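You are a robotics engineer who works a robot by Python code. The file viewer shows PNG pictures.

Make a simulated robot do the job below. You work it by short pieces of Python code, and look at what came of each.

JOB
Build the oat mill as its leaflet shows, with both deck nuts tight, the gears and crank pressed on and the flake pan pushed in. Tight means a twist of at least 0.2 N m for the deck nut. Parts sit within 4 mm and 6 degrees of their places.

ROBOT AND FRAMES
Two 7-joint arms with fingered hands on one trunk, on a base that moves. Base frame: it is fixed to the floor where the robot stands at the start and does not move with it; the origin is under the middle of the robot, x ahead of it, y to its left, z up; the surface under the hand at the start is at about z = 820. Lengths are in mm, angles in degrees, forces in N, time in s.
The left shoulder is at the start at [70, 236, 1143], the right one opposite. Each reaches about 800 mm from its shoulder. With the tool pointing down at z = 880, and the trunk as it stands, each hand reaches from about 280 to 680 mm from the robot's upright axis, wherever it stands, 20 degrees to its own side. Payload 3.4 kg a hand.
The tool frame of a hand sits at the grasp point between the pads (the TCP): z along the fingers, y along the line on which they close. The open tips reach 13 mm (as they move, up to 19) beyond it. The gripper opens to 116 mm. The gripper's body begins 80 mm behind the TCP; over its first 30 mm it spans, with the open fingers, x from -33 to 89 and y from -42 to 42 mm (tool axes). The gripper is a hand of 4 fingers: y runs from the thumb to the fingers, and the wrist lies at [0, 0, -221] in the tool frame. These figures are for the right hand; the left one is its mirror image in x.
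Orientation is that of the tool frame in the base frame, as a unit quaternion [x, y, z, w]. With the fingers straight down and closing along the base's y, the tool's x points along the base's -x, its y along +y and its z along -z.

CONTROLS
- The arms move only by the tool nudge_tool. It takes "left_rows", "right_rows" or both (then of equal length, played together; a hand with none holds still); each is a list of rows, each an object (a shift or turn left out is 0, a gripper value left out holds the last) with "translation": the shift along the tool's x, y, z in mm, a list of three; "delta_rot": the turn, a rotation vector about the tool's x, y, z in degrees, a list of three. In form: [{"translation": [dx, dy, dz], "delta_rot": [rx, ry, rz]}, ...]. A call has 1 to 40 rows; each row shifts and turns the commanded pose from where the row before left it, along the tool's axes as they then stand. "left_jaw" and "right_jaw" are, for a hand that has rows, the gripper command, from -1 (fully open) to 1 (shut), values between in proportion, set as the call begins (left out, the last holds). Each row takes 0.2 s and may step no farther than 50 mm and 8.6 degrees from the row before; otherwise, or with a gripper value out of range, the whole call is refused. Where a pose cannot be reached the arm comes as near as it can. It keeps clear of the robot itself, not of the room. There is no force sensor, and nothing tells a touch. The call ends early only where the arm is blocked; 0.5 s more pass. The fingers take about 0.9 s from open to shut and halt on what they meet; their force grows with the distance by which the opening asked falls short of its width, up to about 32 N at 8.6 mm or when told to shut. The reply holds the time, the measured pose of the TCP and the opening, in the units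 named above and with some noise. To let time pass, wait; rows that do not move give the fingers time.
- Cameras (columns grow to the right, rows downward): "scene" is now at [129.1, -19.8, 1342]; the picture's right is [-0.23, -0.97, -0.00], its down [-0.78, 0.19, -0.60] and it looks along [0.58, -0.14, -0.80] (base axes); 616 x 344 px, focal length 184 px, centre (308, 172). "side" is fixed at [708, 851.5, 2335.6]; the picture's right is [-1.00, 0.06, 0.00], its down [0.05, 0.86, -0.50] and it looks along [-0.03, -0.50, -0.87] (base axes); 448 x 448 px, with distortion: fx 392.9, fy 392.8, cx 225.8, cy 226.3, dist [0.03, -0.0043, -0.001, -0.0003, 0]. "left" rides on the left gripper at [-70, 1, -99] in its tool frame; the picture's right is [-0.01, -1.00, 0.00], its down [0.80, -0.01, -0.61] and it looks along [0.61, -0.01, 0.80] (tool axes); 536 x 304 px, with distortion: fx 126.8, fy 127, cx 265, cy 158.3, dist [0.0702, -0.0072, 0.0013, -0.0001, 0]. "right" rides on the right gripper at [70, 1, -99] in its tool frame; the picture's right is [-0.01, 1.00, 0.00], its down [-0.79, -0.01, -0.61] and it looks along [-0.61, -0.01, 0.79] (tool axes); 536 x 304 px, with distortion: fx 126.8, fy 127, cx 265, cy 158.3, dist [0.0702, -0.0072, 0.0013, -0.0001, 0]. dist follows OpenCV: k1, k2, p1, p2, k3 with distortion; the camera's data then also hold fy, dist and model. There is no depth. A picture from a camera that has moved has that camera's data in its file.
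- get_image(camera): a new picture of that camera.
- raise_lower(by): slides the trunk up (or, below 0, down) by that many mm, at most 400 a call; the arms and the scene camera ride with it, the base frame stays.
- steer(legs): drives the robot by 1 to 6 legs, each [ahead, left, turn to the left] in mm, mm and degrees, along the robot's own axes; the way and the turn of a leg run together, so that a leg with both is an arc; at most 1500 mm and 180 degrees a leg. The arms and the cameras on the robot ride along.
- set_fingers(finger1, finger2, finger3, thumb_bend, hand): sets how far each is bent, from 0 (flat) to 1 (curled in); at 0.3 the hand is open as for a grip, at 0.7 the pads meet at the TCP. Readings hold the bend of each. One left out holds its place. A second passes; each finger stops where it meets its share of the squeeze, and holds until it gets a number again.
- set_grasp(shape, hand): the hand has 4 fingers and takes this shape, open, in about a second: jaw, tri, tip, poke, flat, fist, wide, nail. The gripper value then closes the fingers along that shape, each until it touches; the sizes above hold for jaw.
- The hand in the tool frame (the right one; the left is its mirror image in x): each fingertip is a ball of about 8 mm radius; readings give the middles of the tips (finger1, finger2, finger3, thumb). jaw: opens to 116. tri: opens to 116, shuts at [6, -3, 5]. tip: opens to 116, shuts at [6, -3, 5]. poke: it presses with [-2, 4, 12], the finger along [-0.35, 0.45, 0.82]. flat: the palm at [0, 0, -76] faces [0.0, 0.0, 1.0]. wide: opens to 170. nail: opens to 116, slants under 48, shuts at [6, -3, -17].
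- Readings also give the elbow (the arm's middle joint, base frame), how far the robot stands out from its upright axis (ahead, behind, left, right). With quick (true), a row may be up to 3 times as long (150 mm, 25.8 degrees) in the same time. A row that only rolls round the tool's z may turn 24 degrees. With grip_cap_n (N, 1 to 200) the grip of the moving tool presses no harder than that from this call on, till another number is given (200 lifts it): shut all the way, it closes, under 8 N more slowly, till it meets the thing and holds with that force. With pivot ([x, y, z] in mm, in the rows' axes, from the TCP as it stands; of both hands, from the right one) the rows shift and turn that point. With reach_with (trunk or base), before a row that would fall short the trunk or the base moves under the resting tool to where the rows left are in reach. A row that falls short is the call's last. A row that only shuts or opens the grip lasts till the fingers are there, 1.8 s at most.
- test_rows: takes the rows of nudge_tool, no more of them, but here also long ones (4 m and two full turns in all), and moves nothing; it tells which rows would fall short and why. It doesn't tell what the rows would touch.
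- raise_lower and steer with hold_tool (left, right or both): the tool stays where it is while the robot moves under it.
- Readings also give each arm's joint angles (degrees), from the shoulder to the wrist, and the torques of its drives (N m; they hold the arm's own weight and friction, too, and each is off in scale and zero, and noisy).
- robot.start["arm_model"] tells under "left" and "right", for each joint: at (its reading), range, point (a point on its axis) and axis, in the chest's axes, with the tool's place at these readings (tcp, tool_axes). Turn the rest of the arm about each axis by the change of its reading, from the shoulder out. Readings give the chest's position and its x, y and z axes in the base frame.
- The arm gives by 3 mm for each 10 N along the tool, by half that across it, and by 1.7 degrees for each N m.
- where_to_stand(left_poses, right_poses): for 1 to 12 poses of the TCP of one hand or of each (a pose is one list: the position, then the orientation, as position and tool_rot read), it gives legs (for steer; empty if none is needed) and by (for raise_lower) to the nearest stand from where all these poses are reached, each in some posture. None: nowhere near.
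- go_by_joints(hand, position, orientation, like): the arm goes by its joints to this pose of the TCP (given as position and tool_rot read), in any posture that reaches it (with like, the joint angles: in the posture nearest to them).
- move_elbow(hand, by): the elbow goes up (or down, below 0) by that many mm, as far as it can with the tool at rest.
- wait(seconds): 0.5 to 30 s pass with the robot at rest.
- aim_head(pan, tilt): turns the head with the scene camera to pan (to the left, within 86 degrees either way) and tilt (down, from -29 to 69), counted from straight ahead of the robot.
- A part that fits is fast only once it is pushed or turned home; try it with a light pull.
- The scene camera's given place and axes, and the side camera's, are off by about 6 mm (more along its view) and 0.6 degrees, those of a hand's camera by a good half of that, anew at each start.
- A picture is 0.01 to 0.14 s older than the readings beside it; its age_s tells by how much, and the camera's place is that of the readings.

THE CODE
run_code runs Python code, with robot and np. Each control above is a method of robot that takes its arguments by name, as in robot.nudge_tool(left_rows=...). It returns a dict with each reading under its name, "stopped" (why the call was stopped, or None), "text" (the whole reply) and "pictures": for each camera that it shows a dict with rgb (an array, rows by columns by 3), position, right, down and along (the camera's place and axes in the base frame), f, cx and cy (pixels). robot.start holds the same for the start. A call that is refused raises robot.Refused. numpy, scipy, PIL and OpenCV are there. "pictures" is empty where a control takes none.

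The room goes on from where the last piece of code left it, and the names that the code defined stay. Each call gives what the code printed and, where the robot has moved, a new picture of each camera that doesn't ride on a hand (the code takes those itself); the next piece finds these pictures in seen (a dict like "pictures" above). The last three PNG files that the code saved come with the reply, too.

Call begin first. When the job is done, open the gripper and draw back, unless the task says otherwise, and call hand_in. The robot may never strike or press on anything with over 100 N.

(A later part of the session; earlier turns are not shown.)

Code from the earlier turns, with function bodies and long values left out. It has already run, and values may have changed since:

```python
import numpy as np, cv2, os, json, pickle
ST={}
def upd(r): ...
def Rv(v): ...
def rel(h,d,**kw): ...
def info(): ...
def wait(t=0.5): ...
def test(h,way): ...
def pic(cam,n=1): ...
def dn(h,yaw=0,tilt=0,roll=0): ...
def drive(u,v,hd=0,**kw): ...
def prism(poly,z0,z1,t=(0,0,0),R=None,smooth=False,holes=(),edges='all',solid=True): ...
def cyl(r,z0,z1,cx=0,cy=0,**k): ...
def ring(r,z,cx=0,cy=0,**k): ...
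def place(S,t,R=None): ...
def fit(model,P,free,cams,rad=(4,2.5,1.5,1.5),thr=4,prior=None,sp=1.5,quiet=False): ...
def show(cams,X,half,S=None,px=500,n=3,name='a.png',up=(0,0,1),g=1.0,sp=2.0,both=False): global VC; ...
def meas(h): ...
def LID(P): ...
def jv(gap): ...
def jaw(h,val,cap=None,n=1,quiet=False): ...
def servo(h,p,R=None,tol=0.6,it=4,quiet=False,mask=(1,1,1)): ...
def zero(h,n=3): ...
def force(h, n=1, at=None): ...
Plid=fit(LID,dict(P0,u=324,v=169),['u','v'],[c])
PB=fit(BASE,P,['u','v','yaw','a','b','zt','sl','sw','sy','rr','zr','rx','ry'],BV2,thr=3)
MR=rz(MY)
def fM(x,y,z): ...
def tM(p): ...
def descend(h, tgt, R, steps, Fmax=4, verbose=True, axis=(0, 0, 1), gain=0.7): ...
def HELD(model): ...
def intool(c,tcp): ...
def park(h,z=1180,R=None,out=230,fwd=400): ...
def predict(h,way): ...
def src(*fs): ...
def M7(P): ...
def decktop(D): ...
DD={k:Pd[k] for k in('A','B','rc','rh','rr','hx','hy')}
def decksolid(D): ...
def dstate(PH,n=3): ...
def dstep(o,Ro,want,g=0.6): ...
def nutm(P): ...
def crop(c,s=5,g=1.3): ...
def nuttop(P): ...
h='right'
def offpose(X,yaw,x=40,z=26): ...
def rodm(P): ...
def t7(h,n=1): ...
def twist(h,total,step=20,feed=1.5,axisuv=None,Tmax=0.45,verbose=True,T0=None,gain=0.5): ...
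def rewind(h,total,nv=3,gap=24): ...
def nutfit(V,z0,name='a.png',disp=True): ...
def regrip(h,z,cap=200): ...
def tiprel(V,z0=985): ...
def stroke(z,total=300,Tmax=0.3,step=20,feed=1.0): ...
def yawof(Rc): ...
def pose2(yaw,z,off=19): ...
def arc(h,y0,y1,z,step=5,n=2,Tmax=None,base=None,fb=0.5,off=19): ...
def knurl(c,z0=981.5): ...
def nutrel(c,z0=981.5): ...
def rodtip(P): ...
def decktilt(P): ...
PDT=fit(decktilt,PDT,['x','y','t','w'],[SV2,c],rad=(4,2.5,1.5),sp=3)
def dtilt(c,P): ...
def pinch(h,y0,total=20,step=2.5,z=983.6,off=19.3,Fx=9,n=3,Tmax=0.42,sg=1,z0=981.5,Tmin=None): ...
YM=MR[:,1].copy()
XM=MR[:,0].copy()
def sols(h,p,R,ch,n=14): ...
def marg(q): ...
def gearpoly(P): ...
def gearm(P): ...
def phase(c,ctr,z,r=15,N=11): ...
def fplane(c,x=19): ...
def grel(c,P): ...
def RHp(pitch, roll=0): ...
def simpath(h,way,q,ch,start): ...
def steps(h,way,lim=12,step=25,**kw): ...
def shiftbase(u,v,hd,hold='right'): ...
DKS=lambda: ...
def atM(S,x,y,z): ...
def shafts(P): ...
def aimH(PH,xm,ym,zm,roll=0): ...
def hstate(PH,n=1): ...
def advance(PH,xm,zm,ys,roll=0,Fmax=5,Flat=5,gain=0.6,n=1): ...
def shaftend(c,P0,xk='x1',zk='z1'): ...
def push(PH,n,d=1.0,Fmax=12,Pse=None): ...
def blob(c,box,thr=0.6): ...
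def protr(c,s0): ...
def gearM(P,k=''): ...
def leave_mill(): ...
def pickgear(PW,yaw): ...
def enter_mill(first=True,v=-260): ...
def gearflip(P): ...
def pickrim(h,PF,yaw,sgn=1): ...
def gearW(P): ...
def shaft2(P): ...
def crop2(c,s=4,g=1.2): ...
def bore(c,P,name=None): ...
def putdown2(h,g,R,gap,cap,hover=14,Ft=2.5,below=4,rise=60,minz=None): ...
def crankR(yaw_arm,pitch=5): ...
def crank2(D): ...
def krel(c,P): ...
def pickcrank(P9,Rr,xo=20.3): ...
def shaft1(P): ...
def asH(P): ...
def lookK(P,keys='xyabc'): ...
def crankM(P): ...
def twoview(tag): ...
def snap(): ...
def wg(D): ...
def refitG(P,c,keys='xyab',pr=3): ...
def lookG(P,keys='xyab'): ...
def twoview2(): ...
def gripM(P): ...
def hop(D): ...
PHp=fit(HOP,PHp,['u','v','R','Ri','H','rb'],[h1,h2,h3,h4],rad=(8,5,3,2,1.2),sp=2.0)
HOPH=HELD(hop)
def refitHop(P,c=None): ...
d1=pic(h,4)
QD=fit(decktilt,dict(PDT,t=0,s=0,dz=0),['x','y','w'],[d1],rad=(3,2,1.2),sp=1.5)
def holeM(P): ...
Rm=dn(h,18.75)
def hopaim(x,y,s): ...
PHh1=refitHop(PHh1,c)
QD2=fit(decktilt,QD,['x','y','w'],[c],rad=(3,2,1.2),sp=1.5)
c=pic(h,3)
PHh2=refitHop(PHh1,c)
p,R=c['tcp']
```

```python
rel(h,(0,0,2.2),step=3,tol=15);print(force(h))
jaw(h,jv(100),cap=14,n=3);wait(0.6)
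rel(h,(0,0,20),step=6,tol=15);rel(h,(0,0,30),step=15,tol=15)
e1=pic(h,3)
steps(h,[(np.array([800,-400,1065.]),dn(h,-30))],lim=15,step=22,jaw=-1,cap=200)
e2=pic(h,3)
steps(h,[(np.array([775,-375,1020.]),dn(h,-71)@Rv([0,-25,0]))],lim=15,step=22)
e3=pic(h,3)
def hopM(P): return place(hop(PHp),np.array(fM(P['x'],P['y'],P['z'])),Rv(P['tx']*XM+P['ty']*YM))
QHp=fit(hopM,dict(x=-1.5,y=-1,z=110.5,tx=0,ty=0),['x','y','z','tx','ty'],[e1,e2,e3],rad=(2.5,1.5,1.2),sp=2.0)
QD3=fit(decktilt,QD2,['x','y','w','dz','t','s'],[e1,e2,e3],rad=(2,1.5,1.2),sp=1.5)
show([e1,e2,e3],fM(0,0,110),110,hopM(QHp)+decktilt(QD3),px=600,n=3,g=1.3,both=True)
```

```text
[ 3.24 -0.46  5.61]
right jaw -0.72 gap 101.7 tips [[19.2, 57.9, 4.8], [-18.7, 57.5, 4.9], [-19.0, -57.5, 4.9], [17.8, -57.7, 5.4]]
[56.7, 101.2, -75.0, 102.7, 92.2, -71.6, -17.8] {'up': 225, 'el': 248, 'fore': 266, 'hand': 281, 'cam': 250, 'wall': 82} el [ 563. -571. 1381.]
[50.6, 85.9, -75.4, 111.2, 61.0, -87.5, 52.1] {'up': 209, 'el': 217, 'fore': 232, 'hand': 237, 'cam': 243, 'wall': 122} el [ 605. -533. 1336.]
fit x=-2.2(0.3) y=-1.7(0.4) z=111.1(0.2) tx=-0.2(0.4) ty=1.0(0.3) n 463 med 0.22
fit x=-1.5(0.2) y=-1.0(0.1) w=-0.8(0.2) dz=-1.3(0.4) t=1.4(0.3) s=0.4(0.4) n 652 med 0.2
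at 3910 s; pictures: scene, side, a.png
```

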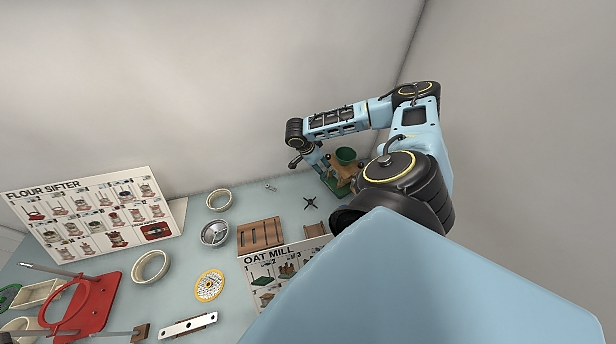

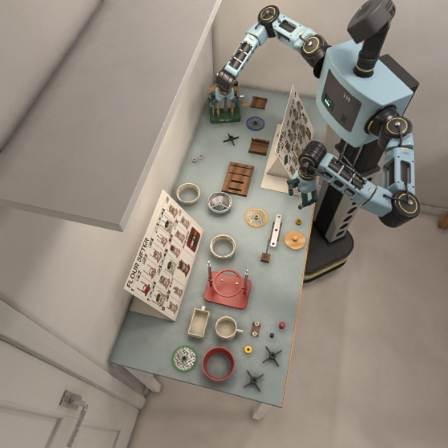

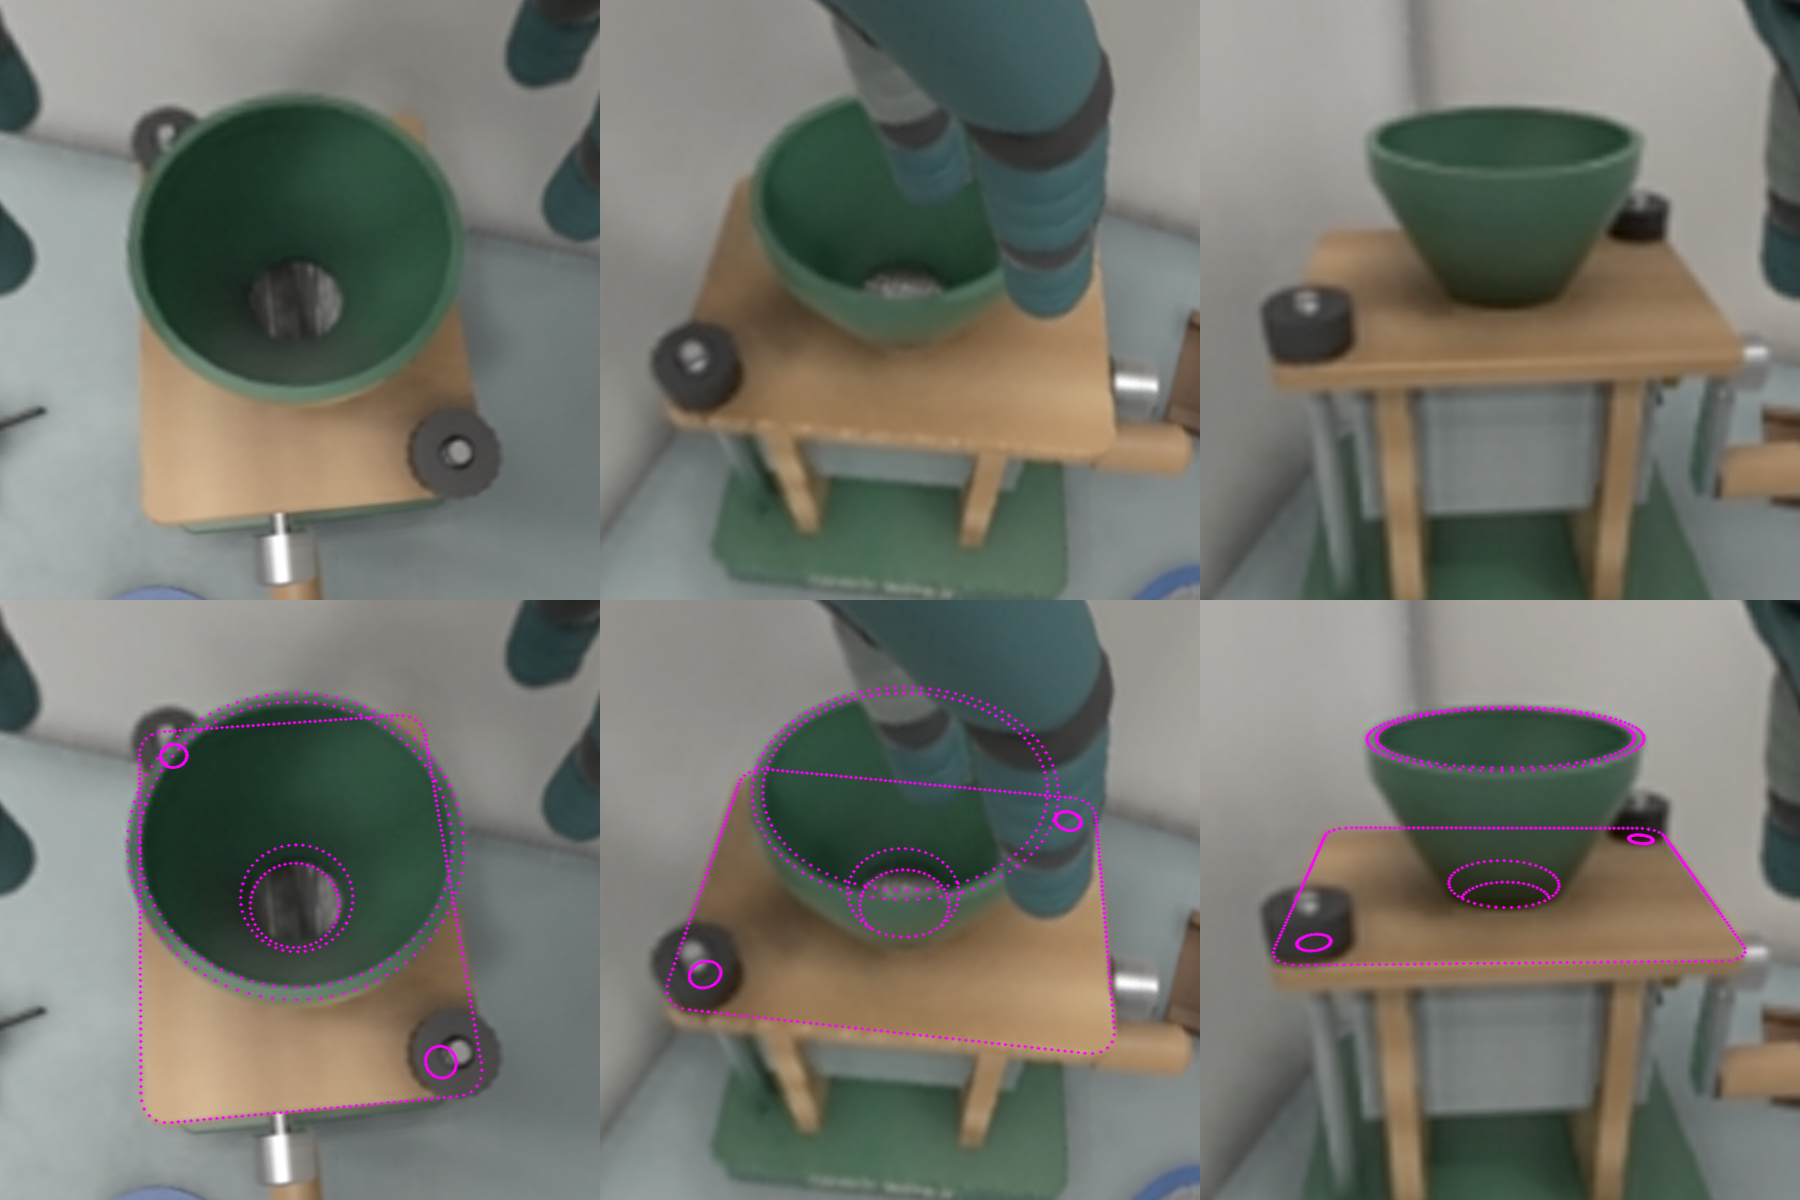

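```python
def RP(lean): return dn(h,-71.25)@Rv([0,-lean,0])
way=[(np.array(fM(-135,0,120)),RP(28)),(np.array(fM(-120,0,60)),RP(32))];test(h,way);predict(h,way+[(np.array(fM(-70,0,25)),RP(40))])
steps(h,way,lim=15,step=18)
e4=pic(h,4);print(tM(e4['position']))
show([e4],fM(-30,0,45),90,None,px=1000,n=1,g=1.5)
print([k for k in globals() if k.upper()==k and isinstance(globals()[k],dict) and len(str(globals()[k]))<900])
```

```text
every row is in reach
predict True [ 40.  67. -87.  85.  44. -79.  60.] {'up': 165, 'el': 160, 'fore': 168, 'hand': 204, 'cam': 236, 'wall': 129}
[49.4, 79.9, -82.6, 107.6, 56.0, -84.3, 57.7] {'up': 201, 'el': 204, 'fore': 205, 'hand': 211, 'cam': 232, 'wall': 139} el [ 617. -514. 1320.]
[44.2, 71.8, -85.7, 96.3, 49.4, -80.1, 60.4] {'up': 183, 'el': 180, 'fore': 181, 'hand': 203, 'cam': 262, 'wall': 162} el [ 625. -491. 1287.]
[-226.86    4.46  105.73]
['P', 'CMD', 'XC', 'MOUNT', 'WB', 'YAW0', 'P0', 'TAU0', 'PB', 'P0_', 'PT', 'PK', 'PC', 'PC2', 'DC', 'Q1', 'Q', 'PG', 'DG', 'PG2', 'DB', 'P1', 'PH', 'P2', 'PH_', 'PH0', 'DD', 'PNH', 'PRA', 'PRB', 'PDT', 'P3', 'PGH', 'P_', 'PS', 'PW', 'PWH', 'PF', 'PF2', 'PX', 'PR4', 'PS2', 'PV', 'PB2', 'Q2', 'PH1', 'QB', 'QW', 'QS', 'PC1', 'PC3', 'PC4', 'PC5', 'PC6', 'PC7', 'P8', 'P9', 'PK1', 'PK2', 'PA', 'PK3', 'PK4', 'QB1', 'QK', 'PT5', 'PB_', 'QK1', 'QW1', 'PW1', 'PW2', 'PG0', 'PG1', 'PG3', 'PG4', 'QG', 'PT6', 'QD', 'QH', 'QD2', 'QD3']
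at 3913 s; pictures: scene, side, a.png
```

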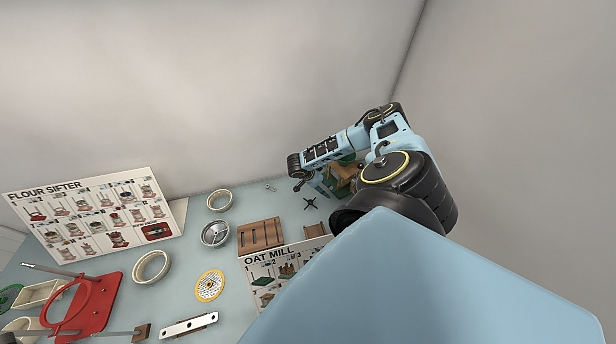

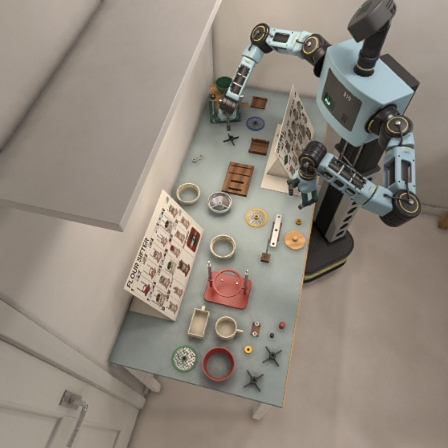

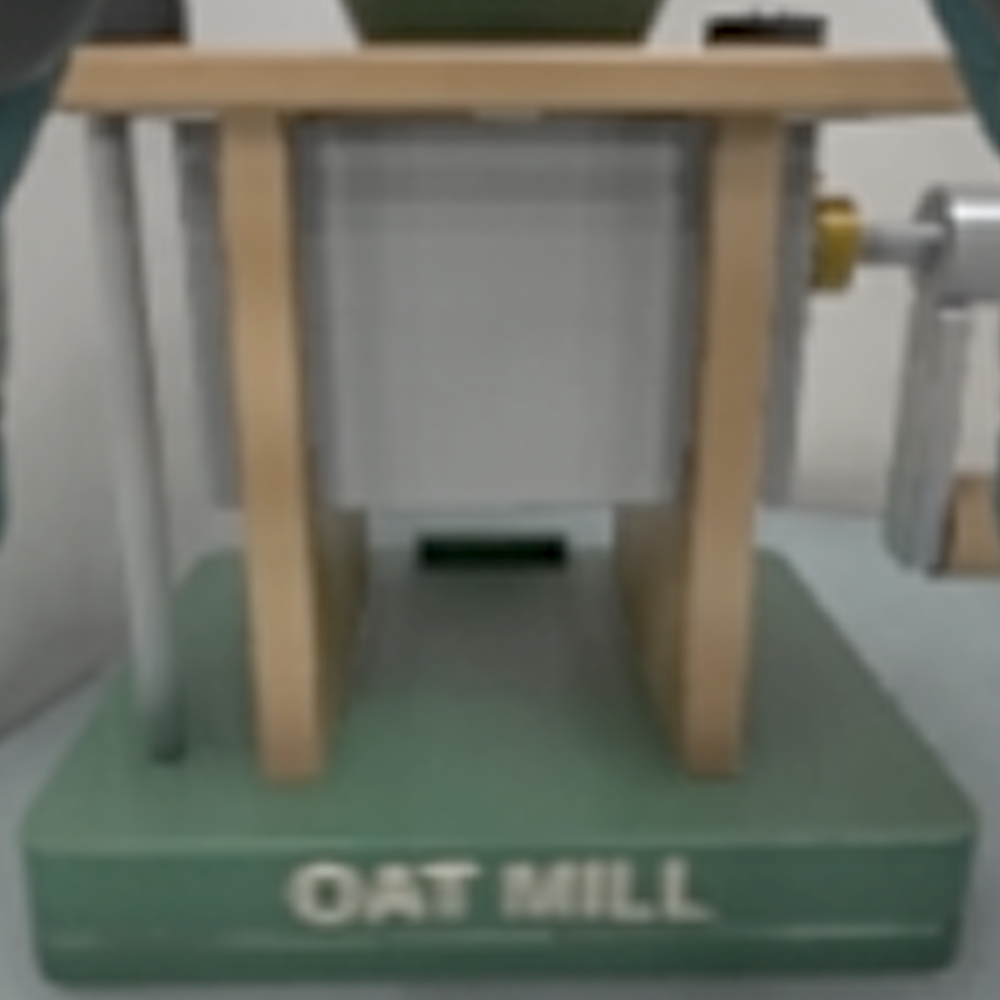

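```python
print(PB)
def slot(P):
    S=[]
    for y0,y1 in ((P['ya'],P['ya']+P['t']),(P['yb']-P['t'],P['yb'])):
        poly=np.array([[P['x0'],y0],[48,y0],[48,y1],[P['x0'],y1]])
        S.append(prism(poly,0,110))
    S.append(prism(np.array([[P['xp'],-48],[P['xp']+2,-48],[P['xp']+2,48],[P['xp'],48]]),P['zp'],110))
    S.append(prism(np.array([[P['xs'],-P['ws']],[P['xs']+5,-P['ws']],[P['xs']+5,P['ws']],[P['xs'],P['ws']]]),0,P['hs']))
    return place(S,np.array(fM(0,0,0)),MR)
PSl=dict(x0=-50,ya=31,yb=-31,t=10,xp=-38,zp=50,xs=54,ws=18,hs=7)
PSl=fit(slot,PSl,['x0','ya','yb','t','zp','ws','hs','xs'],[e4,e3,e2],rad=(3,2,1.2),sp=1.5)
show([e4,e3],fM(-30,0,45),80,slot(PSl),px=900,n=2,g=1.5)
```

```text
{'u': 803.8746791707962, 'v': -499.36041458065546, 'yaw': -71.25669900249372, 'a': 69.97381746313711, 'b': 79.70174962471903, 'rc': 10, 'zt': 849.9818200169641, 'sl': 30.79549503082752, 'sw': 5.445261270894476, 'sy': 36.01393470475425, 'rr': 3.7233799434004635, 'zr': 983.3918743462831, 'rx': 41.766696424408565, 'ry': 59.67323117526088, 'tx': 54.428798925856825, 'tw': -0.32838624461721955, 'th': 4.63986096558894, 'te': 'none'}
fit x0=-52.4(0.7) ya=31.8(0.2) yb=-31.2(0.2) t=9.5(0.2) zp=44.8(0.7) ws=19.6(1.2) hs=9.1(1.3) xs=52.4(2.0) n 1452 med 0.14
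at 3913 s; pictures: a.png
```

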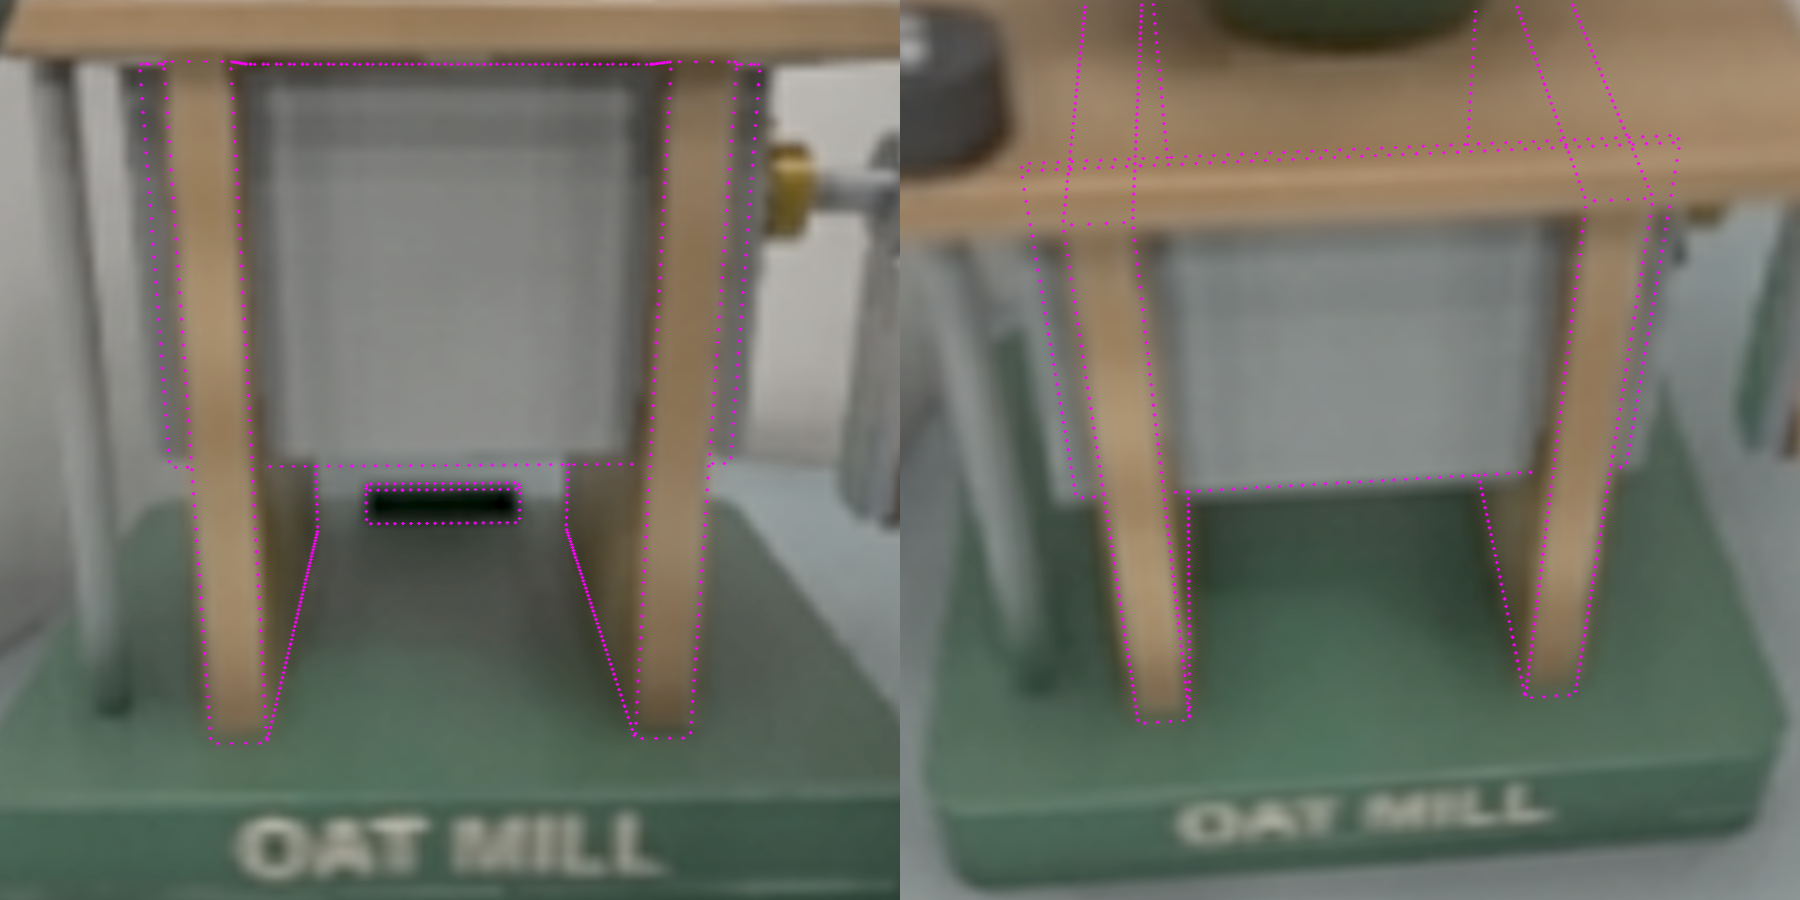

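```python
steps(h,[(np.array(fM(-140,0,130)),RP(20)),(np.array([730,-330,1130.]),dn(h,0))],lim=15,step=25,jaw=jv(40))
park('right',1200)
drive(60,-150,40);drive(20,300,10);info()
r=upd(robot.aim_head(pan=-10,tilt=62))
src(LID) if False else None
print(Plid)
way=[(np.array([380,150,1100.]),dn(h,0)),(np.array([345,175,940.]),dn(h,0))];test(h,way+[(np.array([343,175,847.]),dn(h,0))]);predict(h,way+[(np.array([343,175,847.]),dn(h,0))])
```

```text
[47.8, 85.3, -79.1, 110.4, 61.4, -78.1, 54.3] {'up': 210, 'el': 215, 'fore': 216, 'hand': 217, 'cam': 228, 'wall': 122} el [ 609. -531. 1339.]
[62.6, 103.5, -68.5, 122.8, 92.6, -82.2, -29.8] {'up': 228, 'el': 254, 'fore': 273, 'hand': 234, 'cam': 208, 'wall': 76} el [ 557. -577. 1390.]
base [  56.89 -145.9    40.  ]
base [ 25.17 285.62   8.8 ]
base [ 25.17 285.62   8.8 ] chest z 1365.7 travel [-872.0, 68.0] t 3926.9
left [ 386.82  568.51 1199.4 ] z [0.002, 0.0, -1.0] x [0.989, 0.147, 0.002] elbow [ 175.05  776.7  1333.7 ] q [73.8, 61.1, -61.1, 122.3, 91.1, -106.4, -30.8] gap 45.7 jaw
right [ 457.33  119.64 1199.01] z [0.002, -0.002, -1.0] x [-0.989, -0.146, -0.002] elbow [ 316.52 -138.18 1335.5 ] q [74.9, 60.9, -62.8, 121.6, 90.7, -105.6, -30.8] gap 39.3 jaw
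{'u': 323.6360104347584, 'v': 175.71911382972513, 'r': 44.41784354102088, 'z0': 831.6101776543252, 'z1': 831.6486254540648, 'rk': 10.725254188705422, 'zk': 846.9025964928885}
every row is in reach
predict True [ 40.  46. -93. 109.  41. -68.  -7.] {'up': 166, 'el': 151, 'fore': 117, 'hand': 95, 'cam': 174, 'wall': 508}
at 3928 s; pictures: scene, side
```

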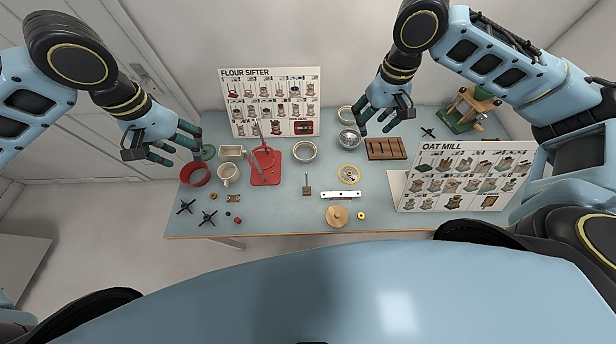

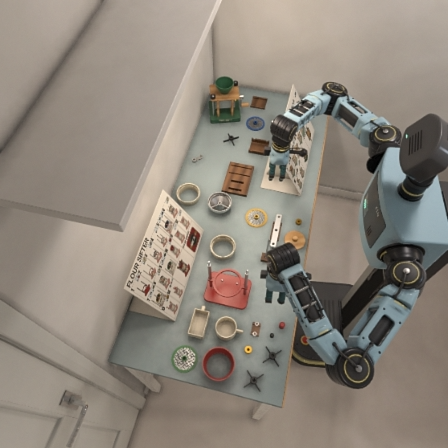

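```python
Rl_=dn(h,0)
steps(h,way,lim=15,step=25,jaw=jv(34),cap=200)
l1=pic(h,3)
gl_=np.array([Plid['u'],Plid['v'],847.0])-Rl_@np.array([18.8,0,0])
steps(h,[(gl_+[0,0,40],Rl_)],lim=15,step=15);servo(h,gl_+[0,0,35],Rl_,tol=0.7);zero(h)
l2=pic(h,3)
QL=fit(LID,Plid,['u','v'],[l2],rad=(3,2,1.2),sp=1.5)
QL2=fit(LID,QL,['u','v','r','z1','rk','zk'],[l1,l2],rad=(2,1.2),sp=1.5)
show([l1,l2],(324,175,835),65,LID(QL),px=700,n=2,g=1.2,both=True)
```

```text
[61.6, 62.3, -71.0, 137.1, 76.3, -94.5, -9.5] {'up': 222, 'el': 207, 'fore': 223, 'hand': 194, 'cam': 261, 'wall': 511} el [ 301. -146. 1303.]
[45.7, 52.5, -87.6, 125.2, 48.6, -79.7, -5.4] {'up': 178, 'el': 163, 'fore': 166, 'hand': 96, 'cam': 179, 'wall': 540} el [ 297. -117. 1234.]
[41.3, 49.5, -90.2, 117.2, 43.2, -73.4, -6.4] {'up': 172, 'el': 157, 'fore': 140, 'hand': 95, 'cam': 175, 'wall': 550} el [ 293. -104. 1216.]
servo right [342.28 176.25 882.2 ] e [ 0.16 -0.53 -0.2 ] [-0.26 -0.04  0.01] n 1
fit u=322.9(0.1) v=176.2(0.2) n 256 med 0.25
fit u=323.4(0.2) v=175.9(0.1) r=44.9(0.1) z1=832.0(0.7) rk=10.7(0.2) zk=849.7(0.9) n 625 med 0.17
at 3935 s; pictures: scene, side, a.png
```

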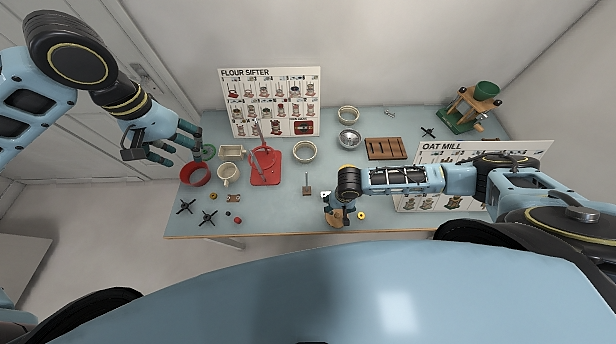

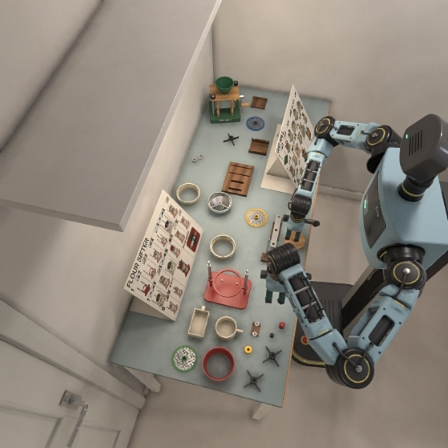

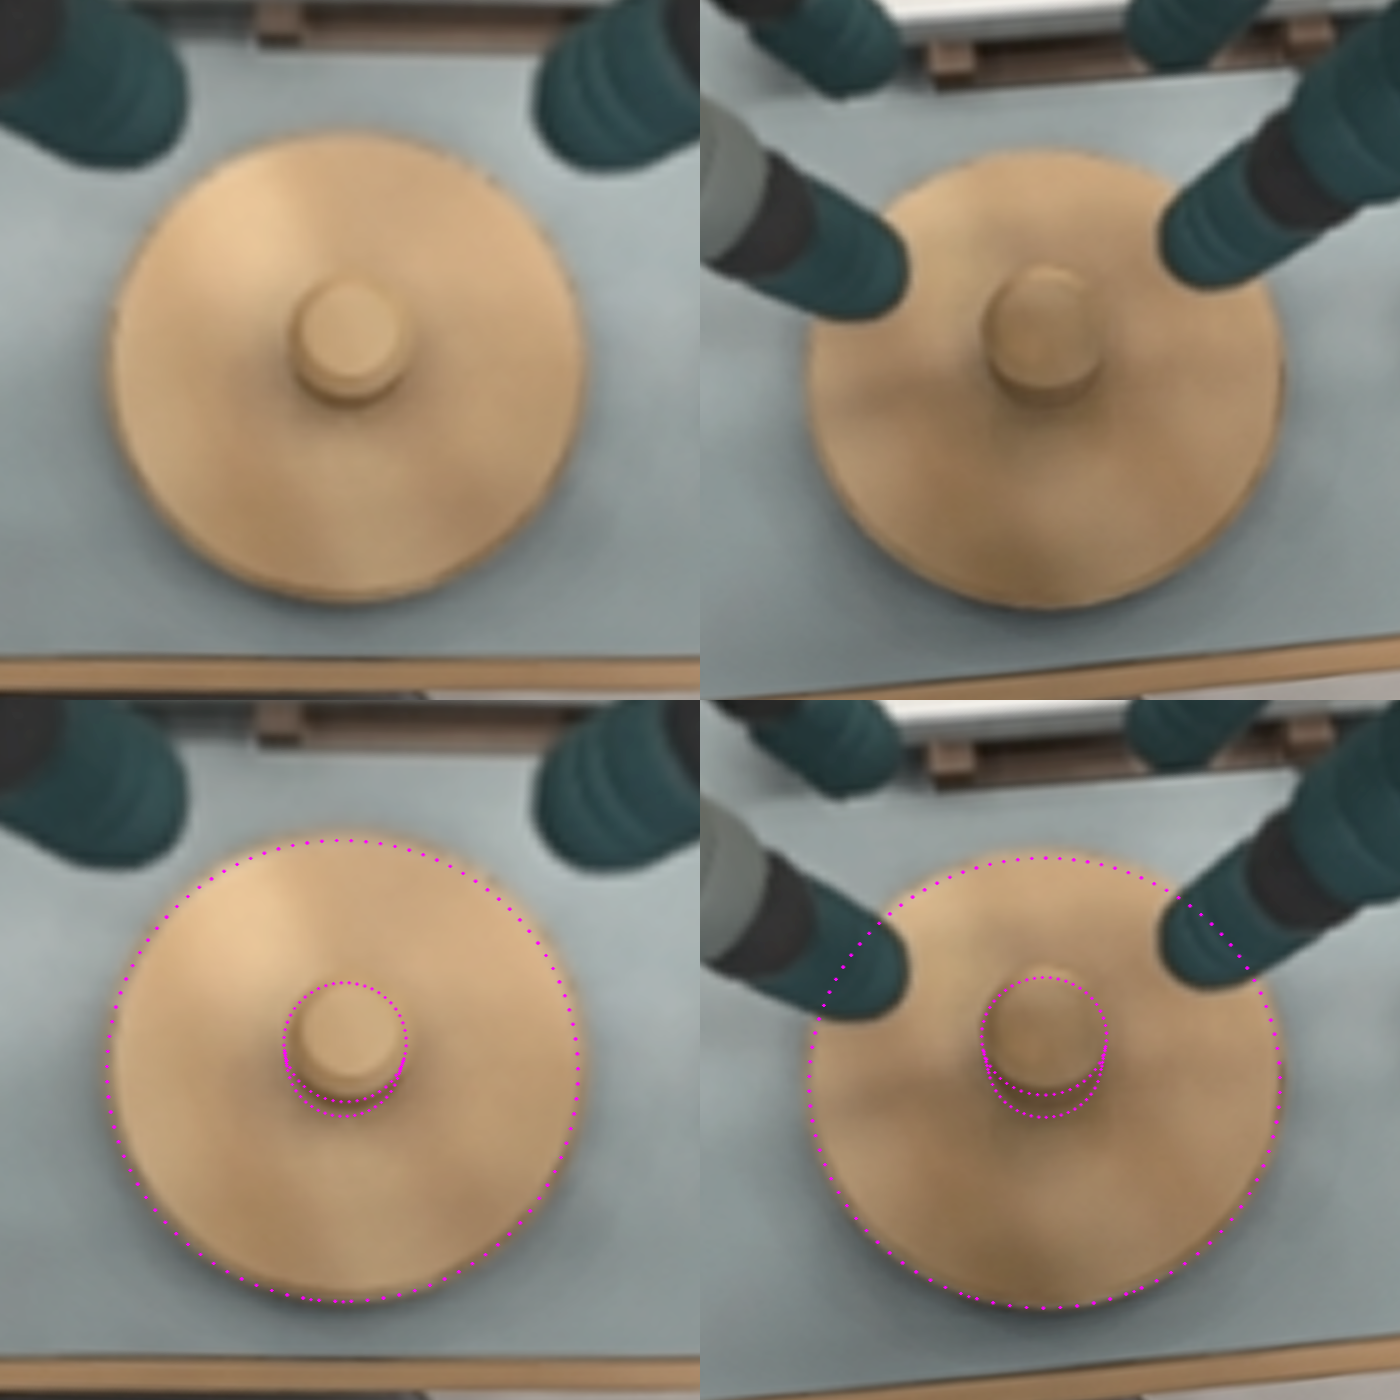

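```python
QL=dict(QL2)
gl_=np.array([QL['u'],QL['v'],847.3])-Rl_@np.array([18.8,0,0])
jaw(h,jv(30),cap=200)
ok=descend(h,gl_,Rl_,[22,14,8,4,1.5,0],Fmax=4.5,gain=0.6,verbose=False);print(ok,meas(h)[0]-gl_)
for i in range(5):
    c=pic(h,3);Q=fit(LID,QL,['u','v'],[c],rad=(2,1.2,1.0),sp=1.5,quiet=True);p,R=c['tcp'];r=R.T@(np.array([Q['u'],Q['v'],842.9])-p);print(r,force(h))
    e=r-np.array([18.8,0,4.4])
    if np.linalg.norm(e[:2])<0.55: break
    e[2]=0;rel(h,0.7*(R@e),step=2)
jaw(h,jv(23),cap=7);jaw(h,1,cap=7);jaw(h,1,cap=11)
def lidm(D): return [cyl(44.9,6.5,11.4,edges='top'),cyl(10.7,11.4,29)]
LIDH=HELD(lidm);m=meas(h);t=m[1].T@(np.array([Q['u'],Q['v'],820.6])-m[0]);PLh=dict(x=t[0],y=t[1],z=t[2],a=0,b=0,c=0,R0=m[1].T);print(t)
def refitLid(P,c=None,keys='xyab'):
    c=c or pic(h,2)
    return fit(LIDH,P,list(keys),[intool(c,c['tcp'])],rad=(2.5,1.5,1.2),prior={k:3 for k in keys},sp=1.5)
PLh=refitLid(PLh)
rel(h,(0,0,14),step=4);wait(4)
c=pic(h,3);PL1=refitLid(PLh,c);print(ST['right_fingertips'],force(h))
show([intool(c,c['tcp'])],(19,0,12),65,LIDH(PL1),px=700,n=1,both=True,g=1.2,up=(1,0,0))
```

```text
right jaw 0.48 gap 28.2 tips [[19.5, 18.9, 2.8], [-19.0, 18.7, 3.6], [-19.3, -19.1, 3.3], [17.5, -20.6, 3.9]]
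True [-0.34  0.48  0.22]
[18.03 -0.5   4.64] [ 0.48  0.07 -0.23]
[18.19  0.48  5.18] [-0.07  0.16 -0.14]
[18.72  0.71  5.08] [-0.   -0.36  1.34]
[18.46 -0.94  3.22] [-0.16 -0.04  1.04]
[19.42  0.46  4.81] [-0.24 -0.45  1.03]
right jaw 0.6 gap 21.1 tips [[18.6, 15.1, 4.1], [-19.1, 11.0, 2.3], [-19.2, -12.0, 1.7], [18.8, -18.1, 4.2]]
right jaw 1 gap 17.2 tips [[18.6, 15.1, 4.1], [-18.9, 7.2, 1.2], [-18.6, -6.9, 0.6], [18.4, -16.7, 3.9]]
right jaw 1 gap 17.3 tips [[18.6, 15.1, 4.1], [-19.5, 6.4, 1.5], [-19.1, -6.7, 1.4], [18.4, -16.7, 3.9]]
[18.98  0.51 26.8 ]
fit x=19.2(0.2) y=0.0(0.2) a=0.5(0.8) b=-0.1(0.8) n 135 med 0.15
fit x=19.1(0.2) y=0.1(0.2) a=0.6(0.8) b=-0.8(0.7) n 137 med 0.18
[[18.6, 15.1, 4.1], [-19.5, 6.4, 1.5], [-19.1, -6.7, 1.4], [19.0, -15.6, 4.0]] [ 0.15 -0.13 -0.26]
at 3951 s; pictures: scene, side, a.png
```

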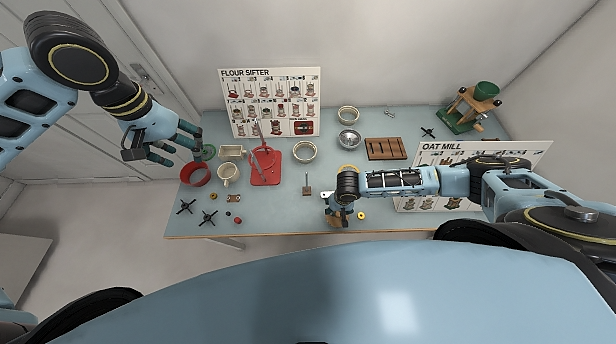

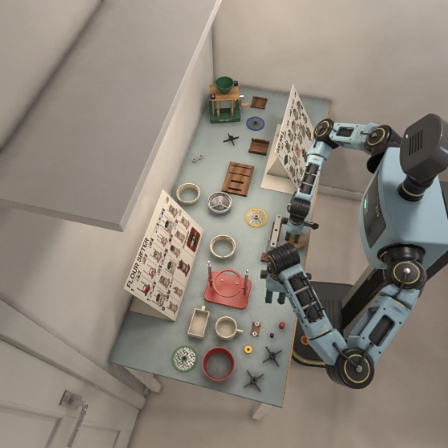

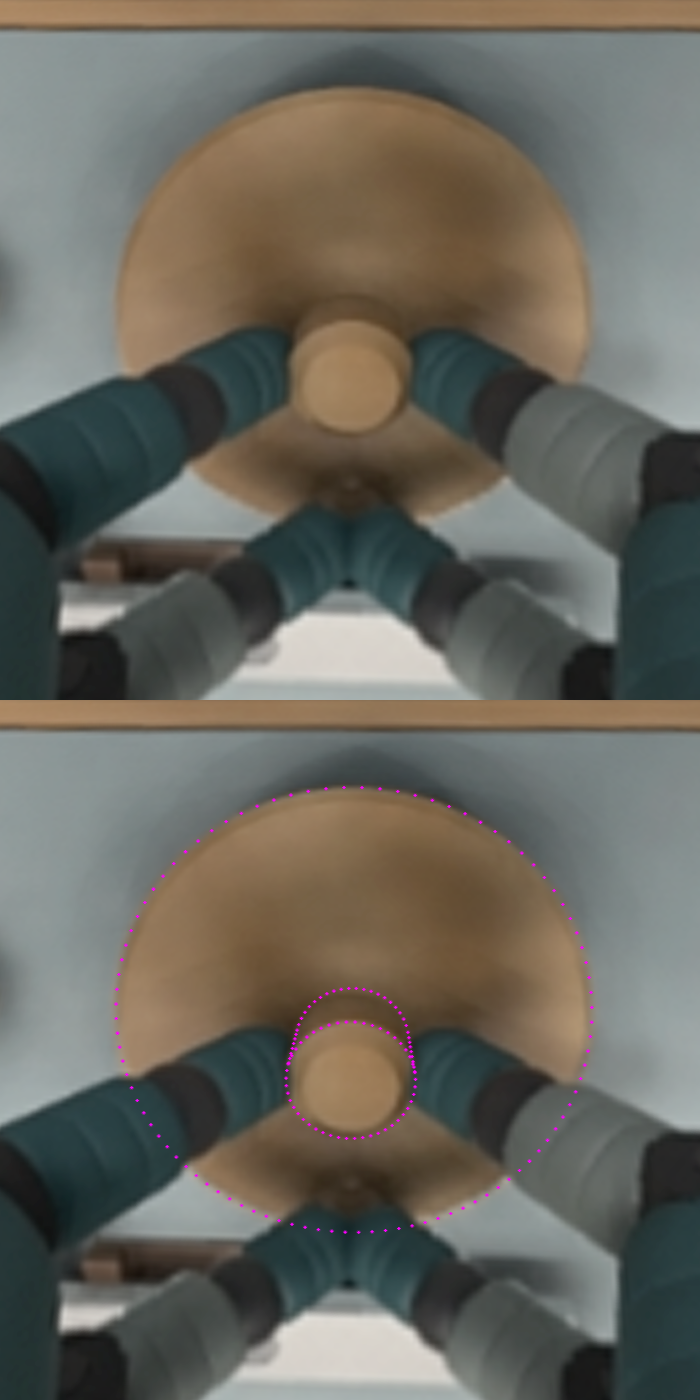

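```python
steps(h,[(gl_+[3,0,90],Rl_),(np.array([385,150,1100.]),dn(h,3)),(np.array([457,120,1200.]),dn(h,9))],lim=15,step=25)
PL1=refitLid(PL1)
drive(45,-100,20);drive(60,-150,40);PL1=refitLid(PL1);drive(197,-216,40)
PL1=refitLid(PL1)
Rm=dn(h,18.75)
def lidaim(x,y,zb): return np.array(fM(x,y,zb))-Rm@np.array([PL1['x'],PL1['y'],PL1['z']])
ZR=110.8+60.5
steps(h,[(np.array([730,-330,1160.]),dn(h,30)),(lidaim(-1.5,-1.4,ZR+55),Rm),(lidaim(-1.5,-1.4,ZR+32),Rm)],lim=15,step=22)
servo(h,lidaim(-1.5,-1.4,ZR+30),Rm,tol=0.7)
c=pic(h,3);PL1=refitLid(PL1,c)
def hopR(P): return place([ring(41.5,60.5),ring(44.5,60.5)],np.array(fM(P['x'],P['y'],110.8)),np.eye(3))
QD4=fit(decktilt,dict(QD2),['x','y','w'],[c],rad=(3,2,1.2),sp=1.5)
p,R=c['tcp'];print(tM(p+R@np.array([PL1['x'],PL1['y'],PL1['z']])))
show([c],fM(0,0,165),95,decktilt(QD4)+hopR(QD4)+place(LIDH(PL1),p,R),px=800,n=1,both=True,g=1.3)
```

```text
[45.1, 52.3, -87.7, 125.3, 47.6, -79.7, -4.9] {'up': 178, 'el': 163, 'fore': 167, 'hand': 96, 'cam': 180, 'wall': 542} el [ 296. -112. 1231.]
[62.9, 62.1, -72.1, 135.8, 77.2, -94.4, -13.4] {'up': 223, 'el': 208, 'fore': 223, 'hand': 193, 'cam': 262, 'wall': 511} el [ 301. -143. 1304.]
[74.4, 60.6, -62.1, 120.7, 90.7, -106.0, -32.0] {'up': 241, 'el': 226, 'fore': 251, 'hand': 222, 'cam': 274, 'wall': 516} el [ 317. -139. 1337.]
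fit x=18.6(0.1) y=-0.4(0.1) a=1.2(0.6) b=-1.8(0.5) n 135 med 0.15
base [  46.03 -103.73   20.6 ]
base [  57.09 -145.21   40.  ]
fit x=18.7(0.2) y=-0.4(0.1) a=1.1(0.7) b=-1.4(0.6) n 143 med 0.17
base [ 199.63 -215.09   40.2 ]
fit x=18.8(0.2) y=-0.3(0.1) a=0.7(0.7) b=-1.1(0.6) n 151 med 0.16
[63.0, 105.1, -63.7, 123.8, 95.7, -86.1, -59.6] {'up': 230, 'el': 261, 'fore': 283, 'hand': 249, 'cam': 235, 'wall': 74} el [ 555. -580. 1398.]
[59.0, 109.8, -76.3, 93.9, 99.3, -73.9, -84.4] {'up': 228, 'el': 265, 'fore': 286, 'hand': 308, 'cam': 274, 'wall': 64} el [ 539. -587. 1405.]
[58.0, 108.0, -78.5, 93.1, 98.9, -70.1, -83.4] {'up': 228, 'el': 262, 'fore': 281, 'hand': 306, 'cam': 268, 'wall': 67} el [ 545. -585. 1399.]
servo right [ 820.02 -491.78 1078.  ] e [-0.24 -0.32  0.1 ] [-0.04 -0.23 -0.2 ] n 4
fit x=18.8(0.2) y=0.1(0.2) a=-1.1(0.8) b=-1.1(0.7) n 126 med 0.13
fit x=-1.2(0.4) y=0.1(0.1) w=-0.6(0.3) n 134 med 0.17
[ -2.05  -1.21 201.27]
at 3979 s; pictures: scene, side, a.png
```

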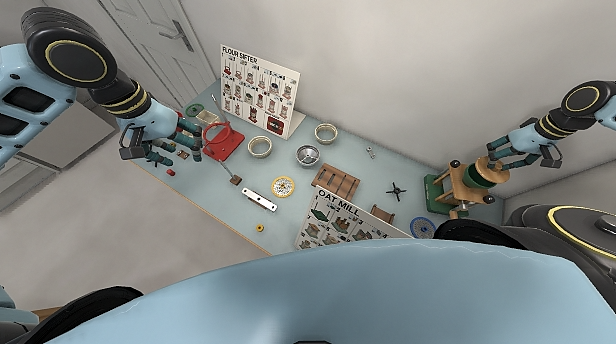

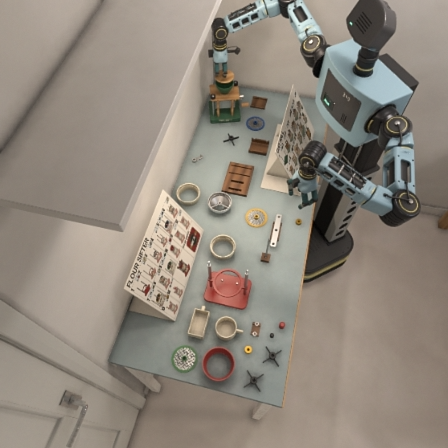

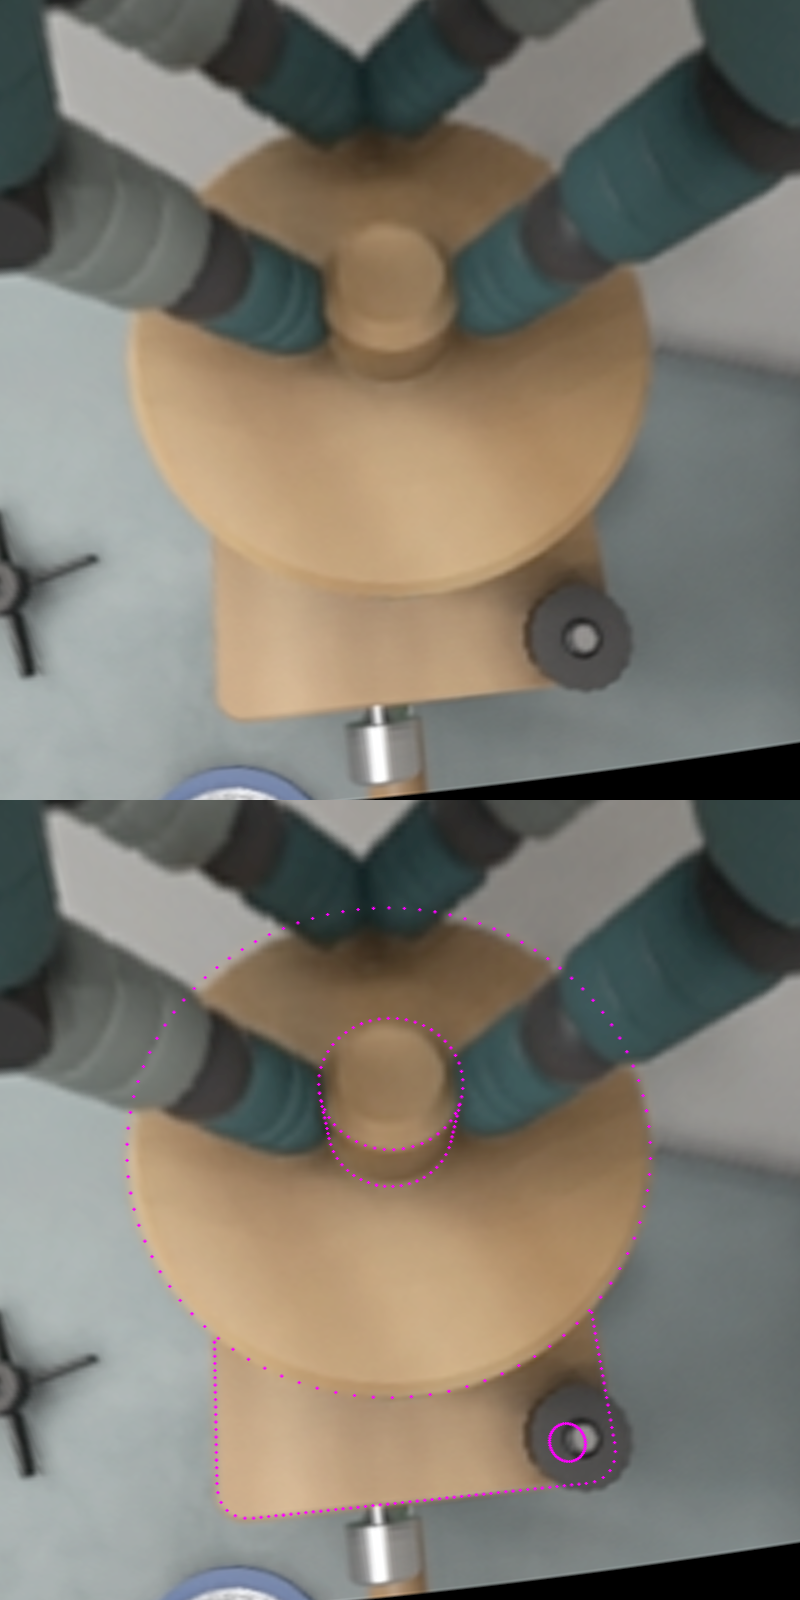

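```python
tg=lidaim(-1.6,-0.7,ZR)
descend(h,tg,Rm,[18,10],Fmax=30,gain=0.7,verbose=False);zero(h)
ok=descend(h,tg,Rm,[6,3,1,-0.5,-2,-3.2,-4.4,-5.6,-6.8,-8,-9.2],Fmax=4,gain=0.6)
c=pic(h,3);PL2=refitLid(PL1,c,'xyzab');p,R=c['tcp'];print(tM(p+R@np.array([PL2['x'],PL2['y'],PL2['z']]))-[0,0,ZR])
show([c],fM(0,0,165),95,None,px=700,n=1,g=1.3)
```

```text
s 6 e [ 0.12 -0.64  5.31] F [-0.03  0.53 -0.14]
 s 3 e [-1.   -0.64  3.18] F [ 0.02  0.39 -0.3 ]
 s 1 e [ 0.07  0.28 -0.24] F [-0.43 -0.09  1.48]
 s -0.5 e [-1.64  1.43  1.1 ] F [-0.01  0.19 -0.39]
 s -2 e [ 1.49 -0.62 -3.16] F [ 0.09  0.05 -0.33]
 s -3.2 e [ 0.89  0.36 -3.4 ] F [-0.1   0.39  0.32]
 s -4.4 e [-1.2  -0.29 -5.46] F [ 0.25  0.25 -0.59]
 s -5.6 e [ 1.14  0.27 -3.66] F [-0.22  0.12 -0.06]
 s -6.8 e [ 0.93  0.13 -5.96] F [0.9  0.91 5.51]
 force stop [0.9  0.91 5.51]
fit x=18.7(0.2) y=0.4(0.1) z=26.7(0.3) a=-0.8(0.7) b=-0.6(0.5) n 140 med 0.12
[-1.66  0.24 -5.81]
at 3990 s; pictures: scene, side, a.png
```

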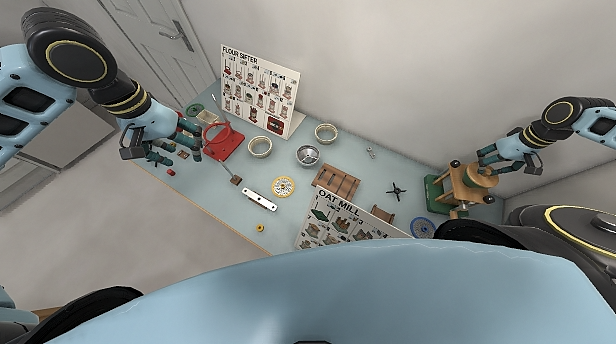

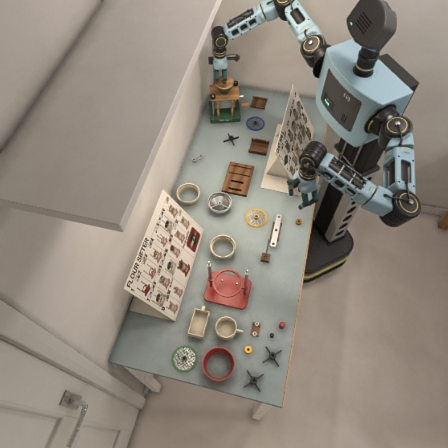

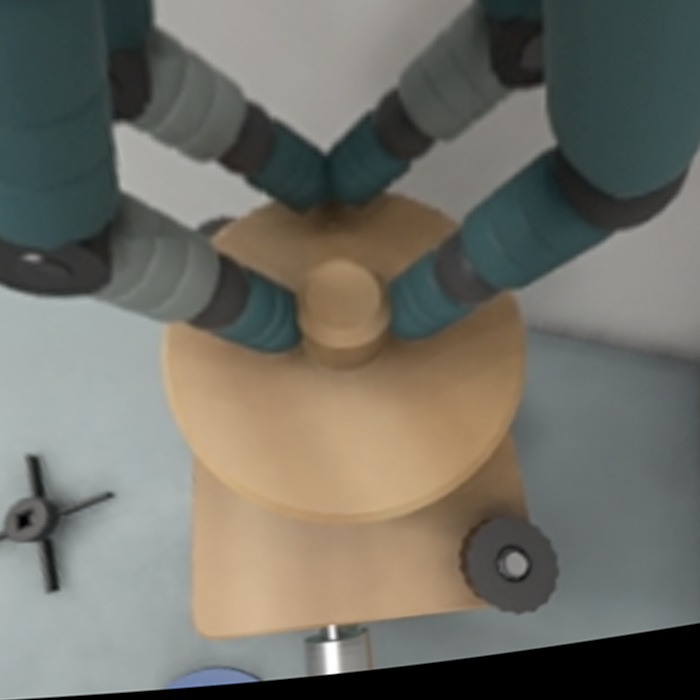

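```python
rel(h,(0,0,-0.8),step=2,tol=15);print(force(h,2),meas(h)[0]-tg)
rel(h,(0,0,1.8),step=2,tol=15);print(force(h,2))
jaw(h,jv(40),cap=11,n=3);wait(0.6)
rel(h,(0,0,14),step=5,tol=15);rel(h,(0,0,36),step=15,tol=15)
f1=pic(h,3)
steps(h,[(np.array([790,-400,1090.]),dn(h,-30)),(np.array(fM(-135,0,165)),RP(25)),(np.array(fM(-125,0,125)),RP(40))],lim=15,step=22,jaw=-1,cap=200)
f2=pic(h,4)
def lidM(P): return place(lidm({}),np.array(fM(P['x'],P['y'],P['z'])),Rv(P['tx']*XM+P['ty']*YM))
QLd=fit(lidM,dict(x=-1.6,y=-0.5,z=ZR-6,tx=0,ty=0),['x','y','z','tx','ty'],[f1,f2],rad=(2.5,1.5,1.2),sp=2.0)
show([f1,f2],fM(0,0,150),80,lidM(QLd),px=750,n=2,g=1.3,both=True)
```

```text
[1.05 0.03 8.42] [-0.21  0.67 -5.98]
[0.62 0.94 5.13]
right jaw 0.31 gap 39.5 tips [[19.3, 26.4, 3.2], [-19.1, 26.5, 4.2], [-19.1, -26.5, 4.6], [18.9, -27.7, 5.1]]
[57.4, 104.7, -73.2, 106.6, 93.3, -73.7, -16.9] {'up': 228, 'el': 258, 'fore': 276, 'hand': 279, 'cam': 251, 'wall': 75} el [ 560. -578. 1393.]
[48.9, 87.7, -75.4, 114.8, 61.1, -86.1, 55.0] {'up': 212, 'el': 222, 'fore': 228, 'hand': 223, 'cam': 229, 'wall': 118} el [ 608. -535. 1343.]
[48.7, 73.8, -84.0, 105.2, 48.4, -96.3, 62.3] {'up': 192, 'el': 194, 'fore': 194, 'hand': 199, 'cam': 240, 'wall': 161} el [ 632. -492. 1303.]
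fit x=-0.5(0.4) y=0.1(0.4) z=162.6(0.5) tx=1.3(0.9) ty=1.5(0.9) n 194 med 0.26
at 4003 s; pictures: scene, side, a.png
```

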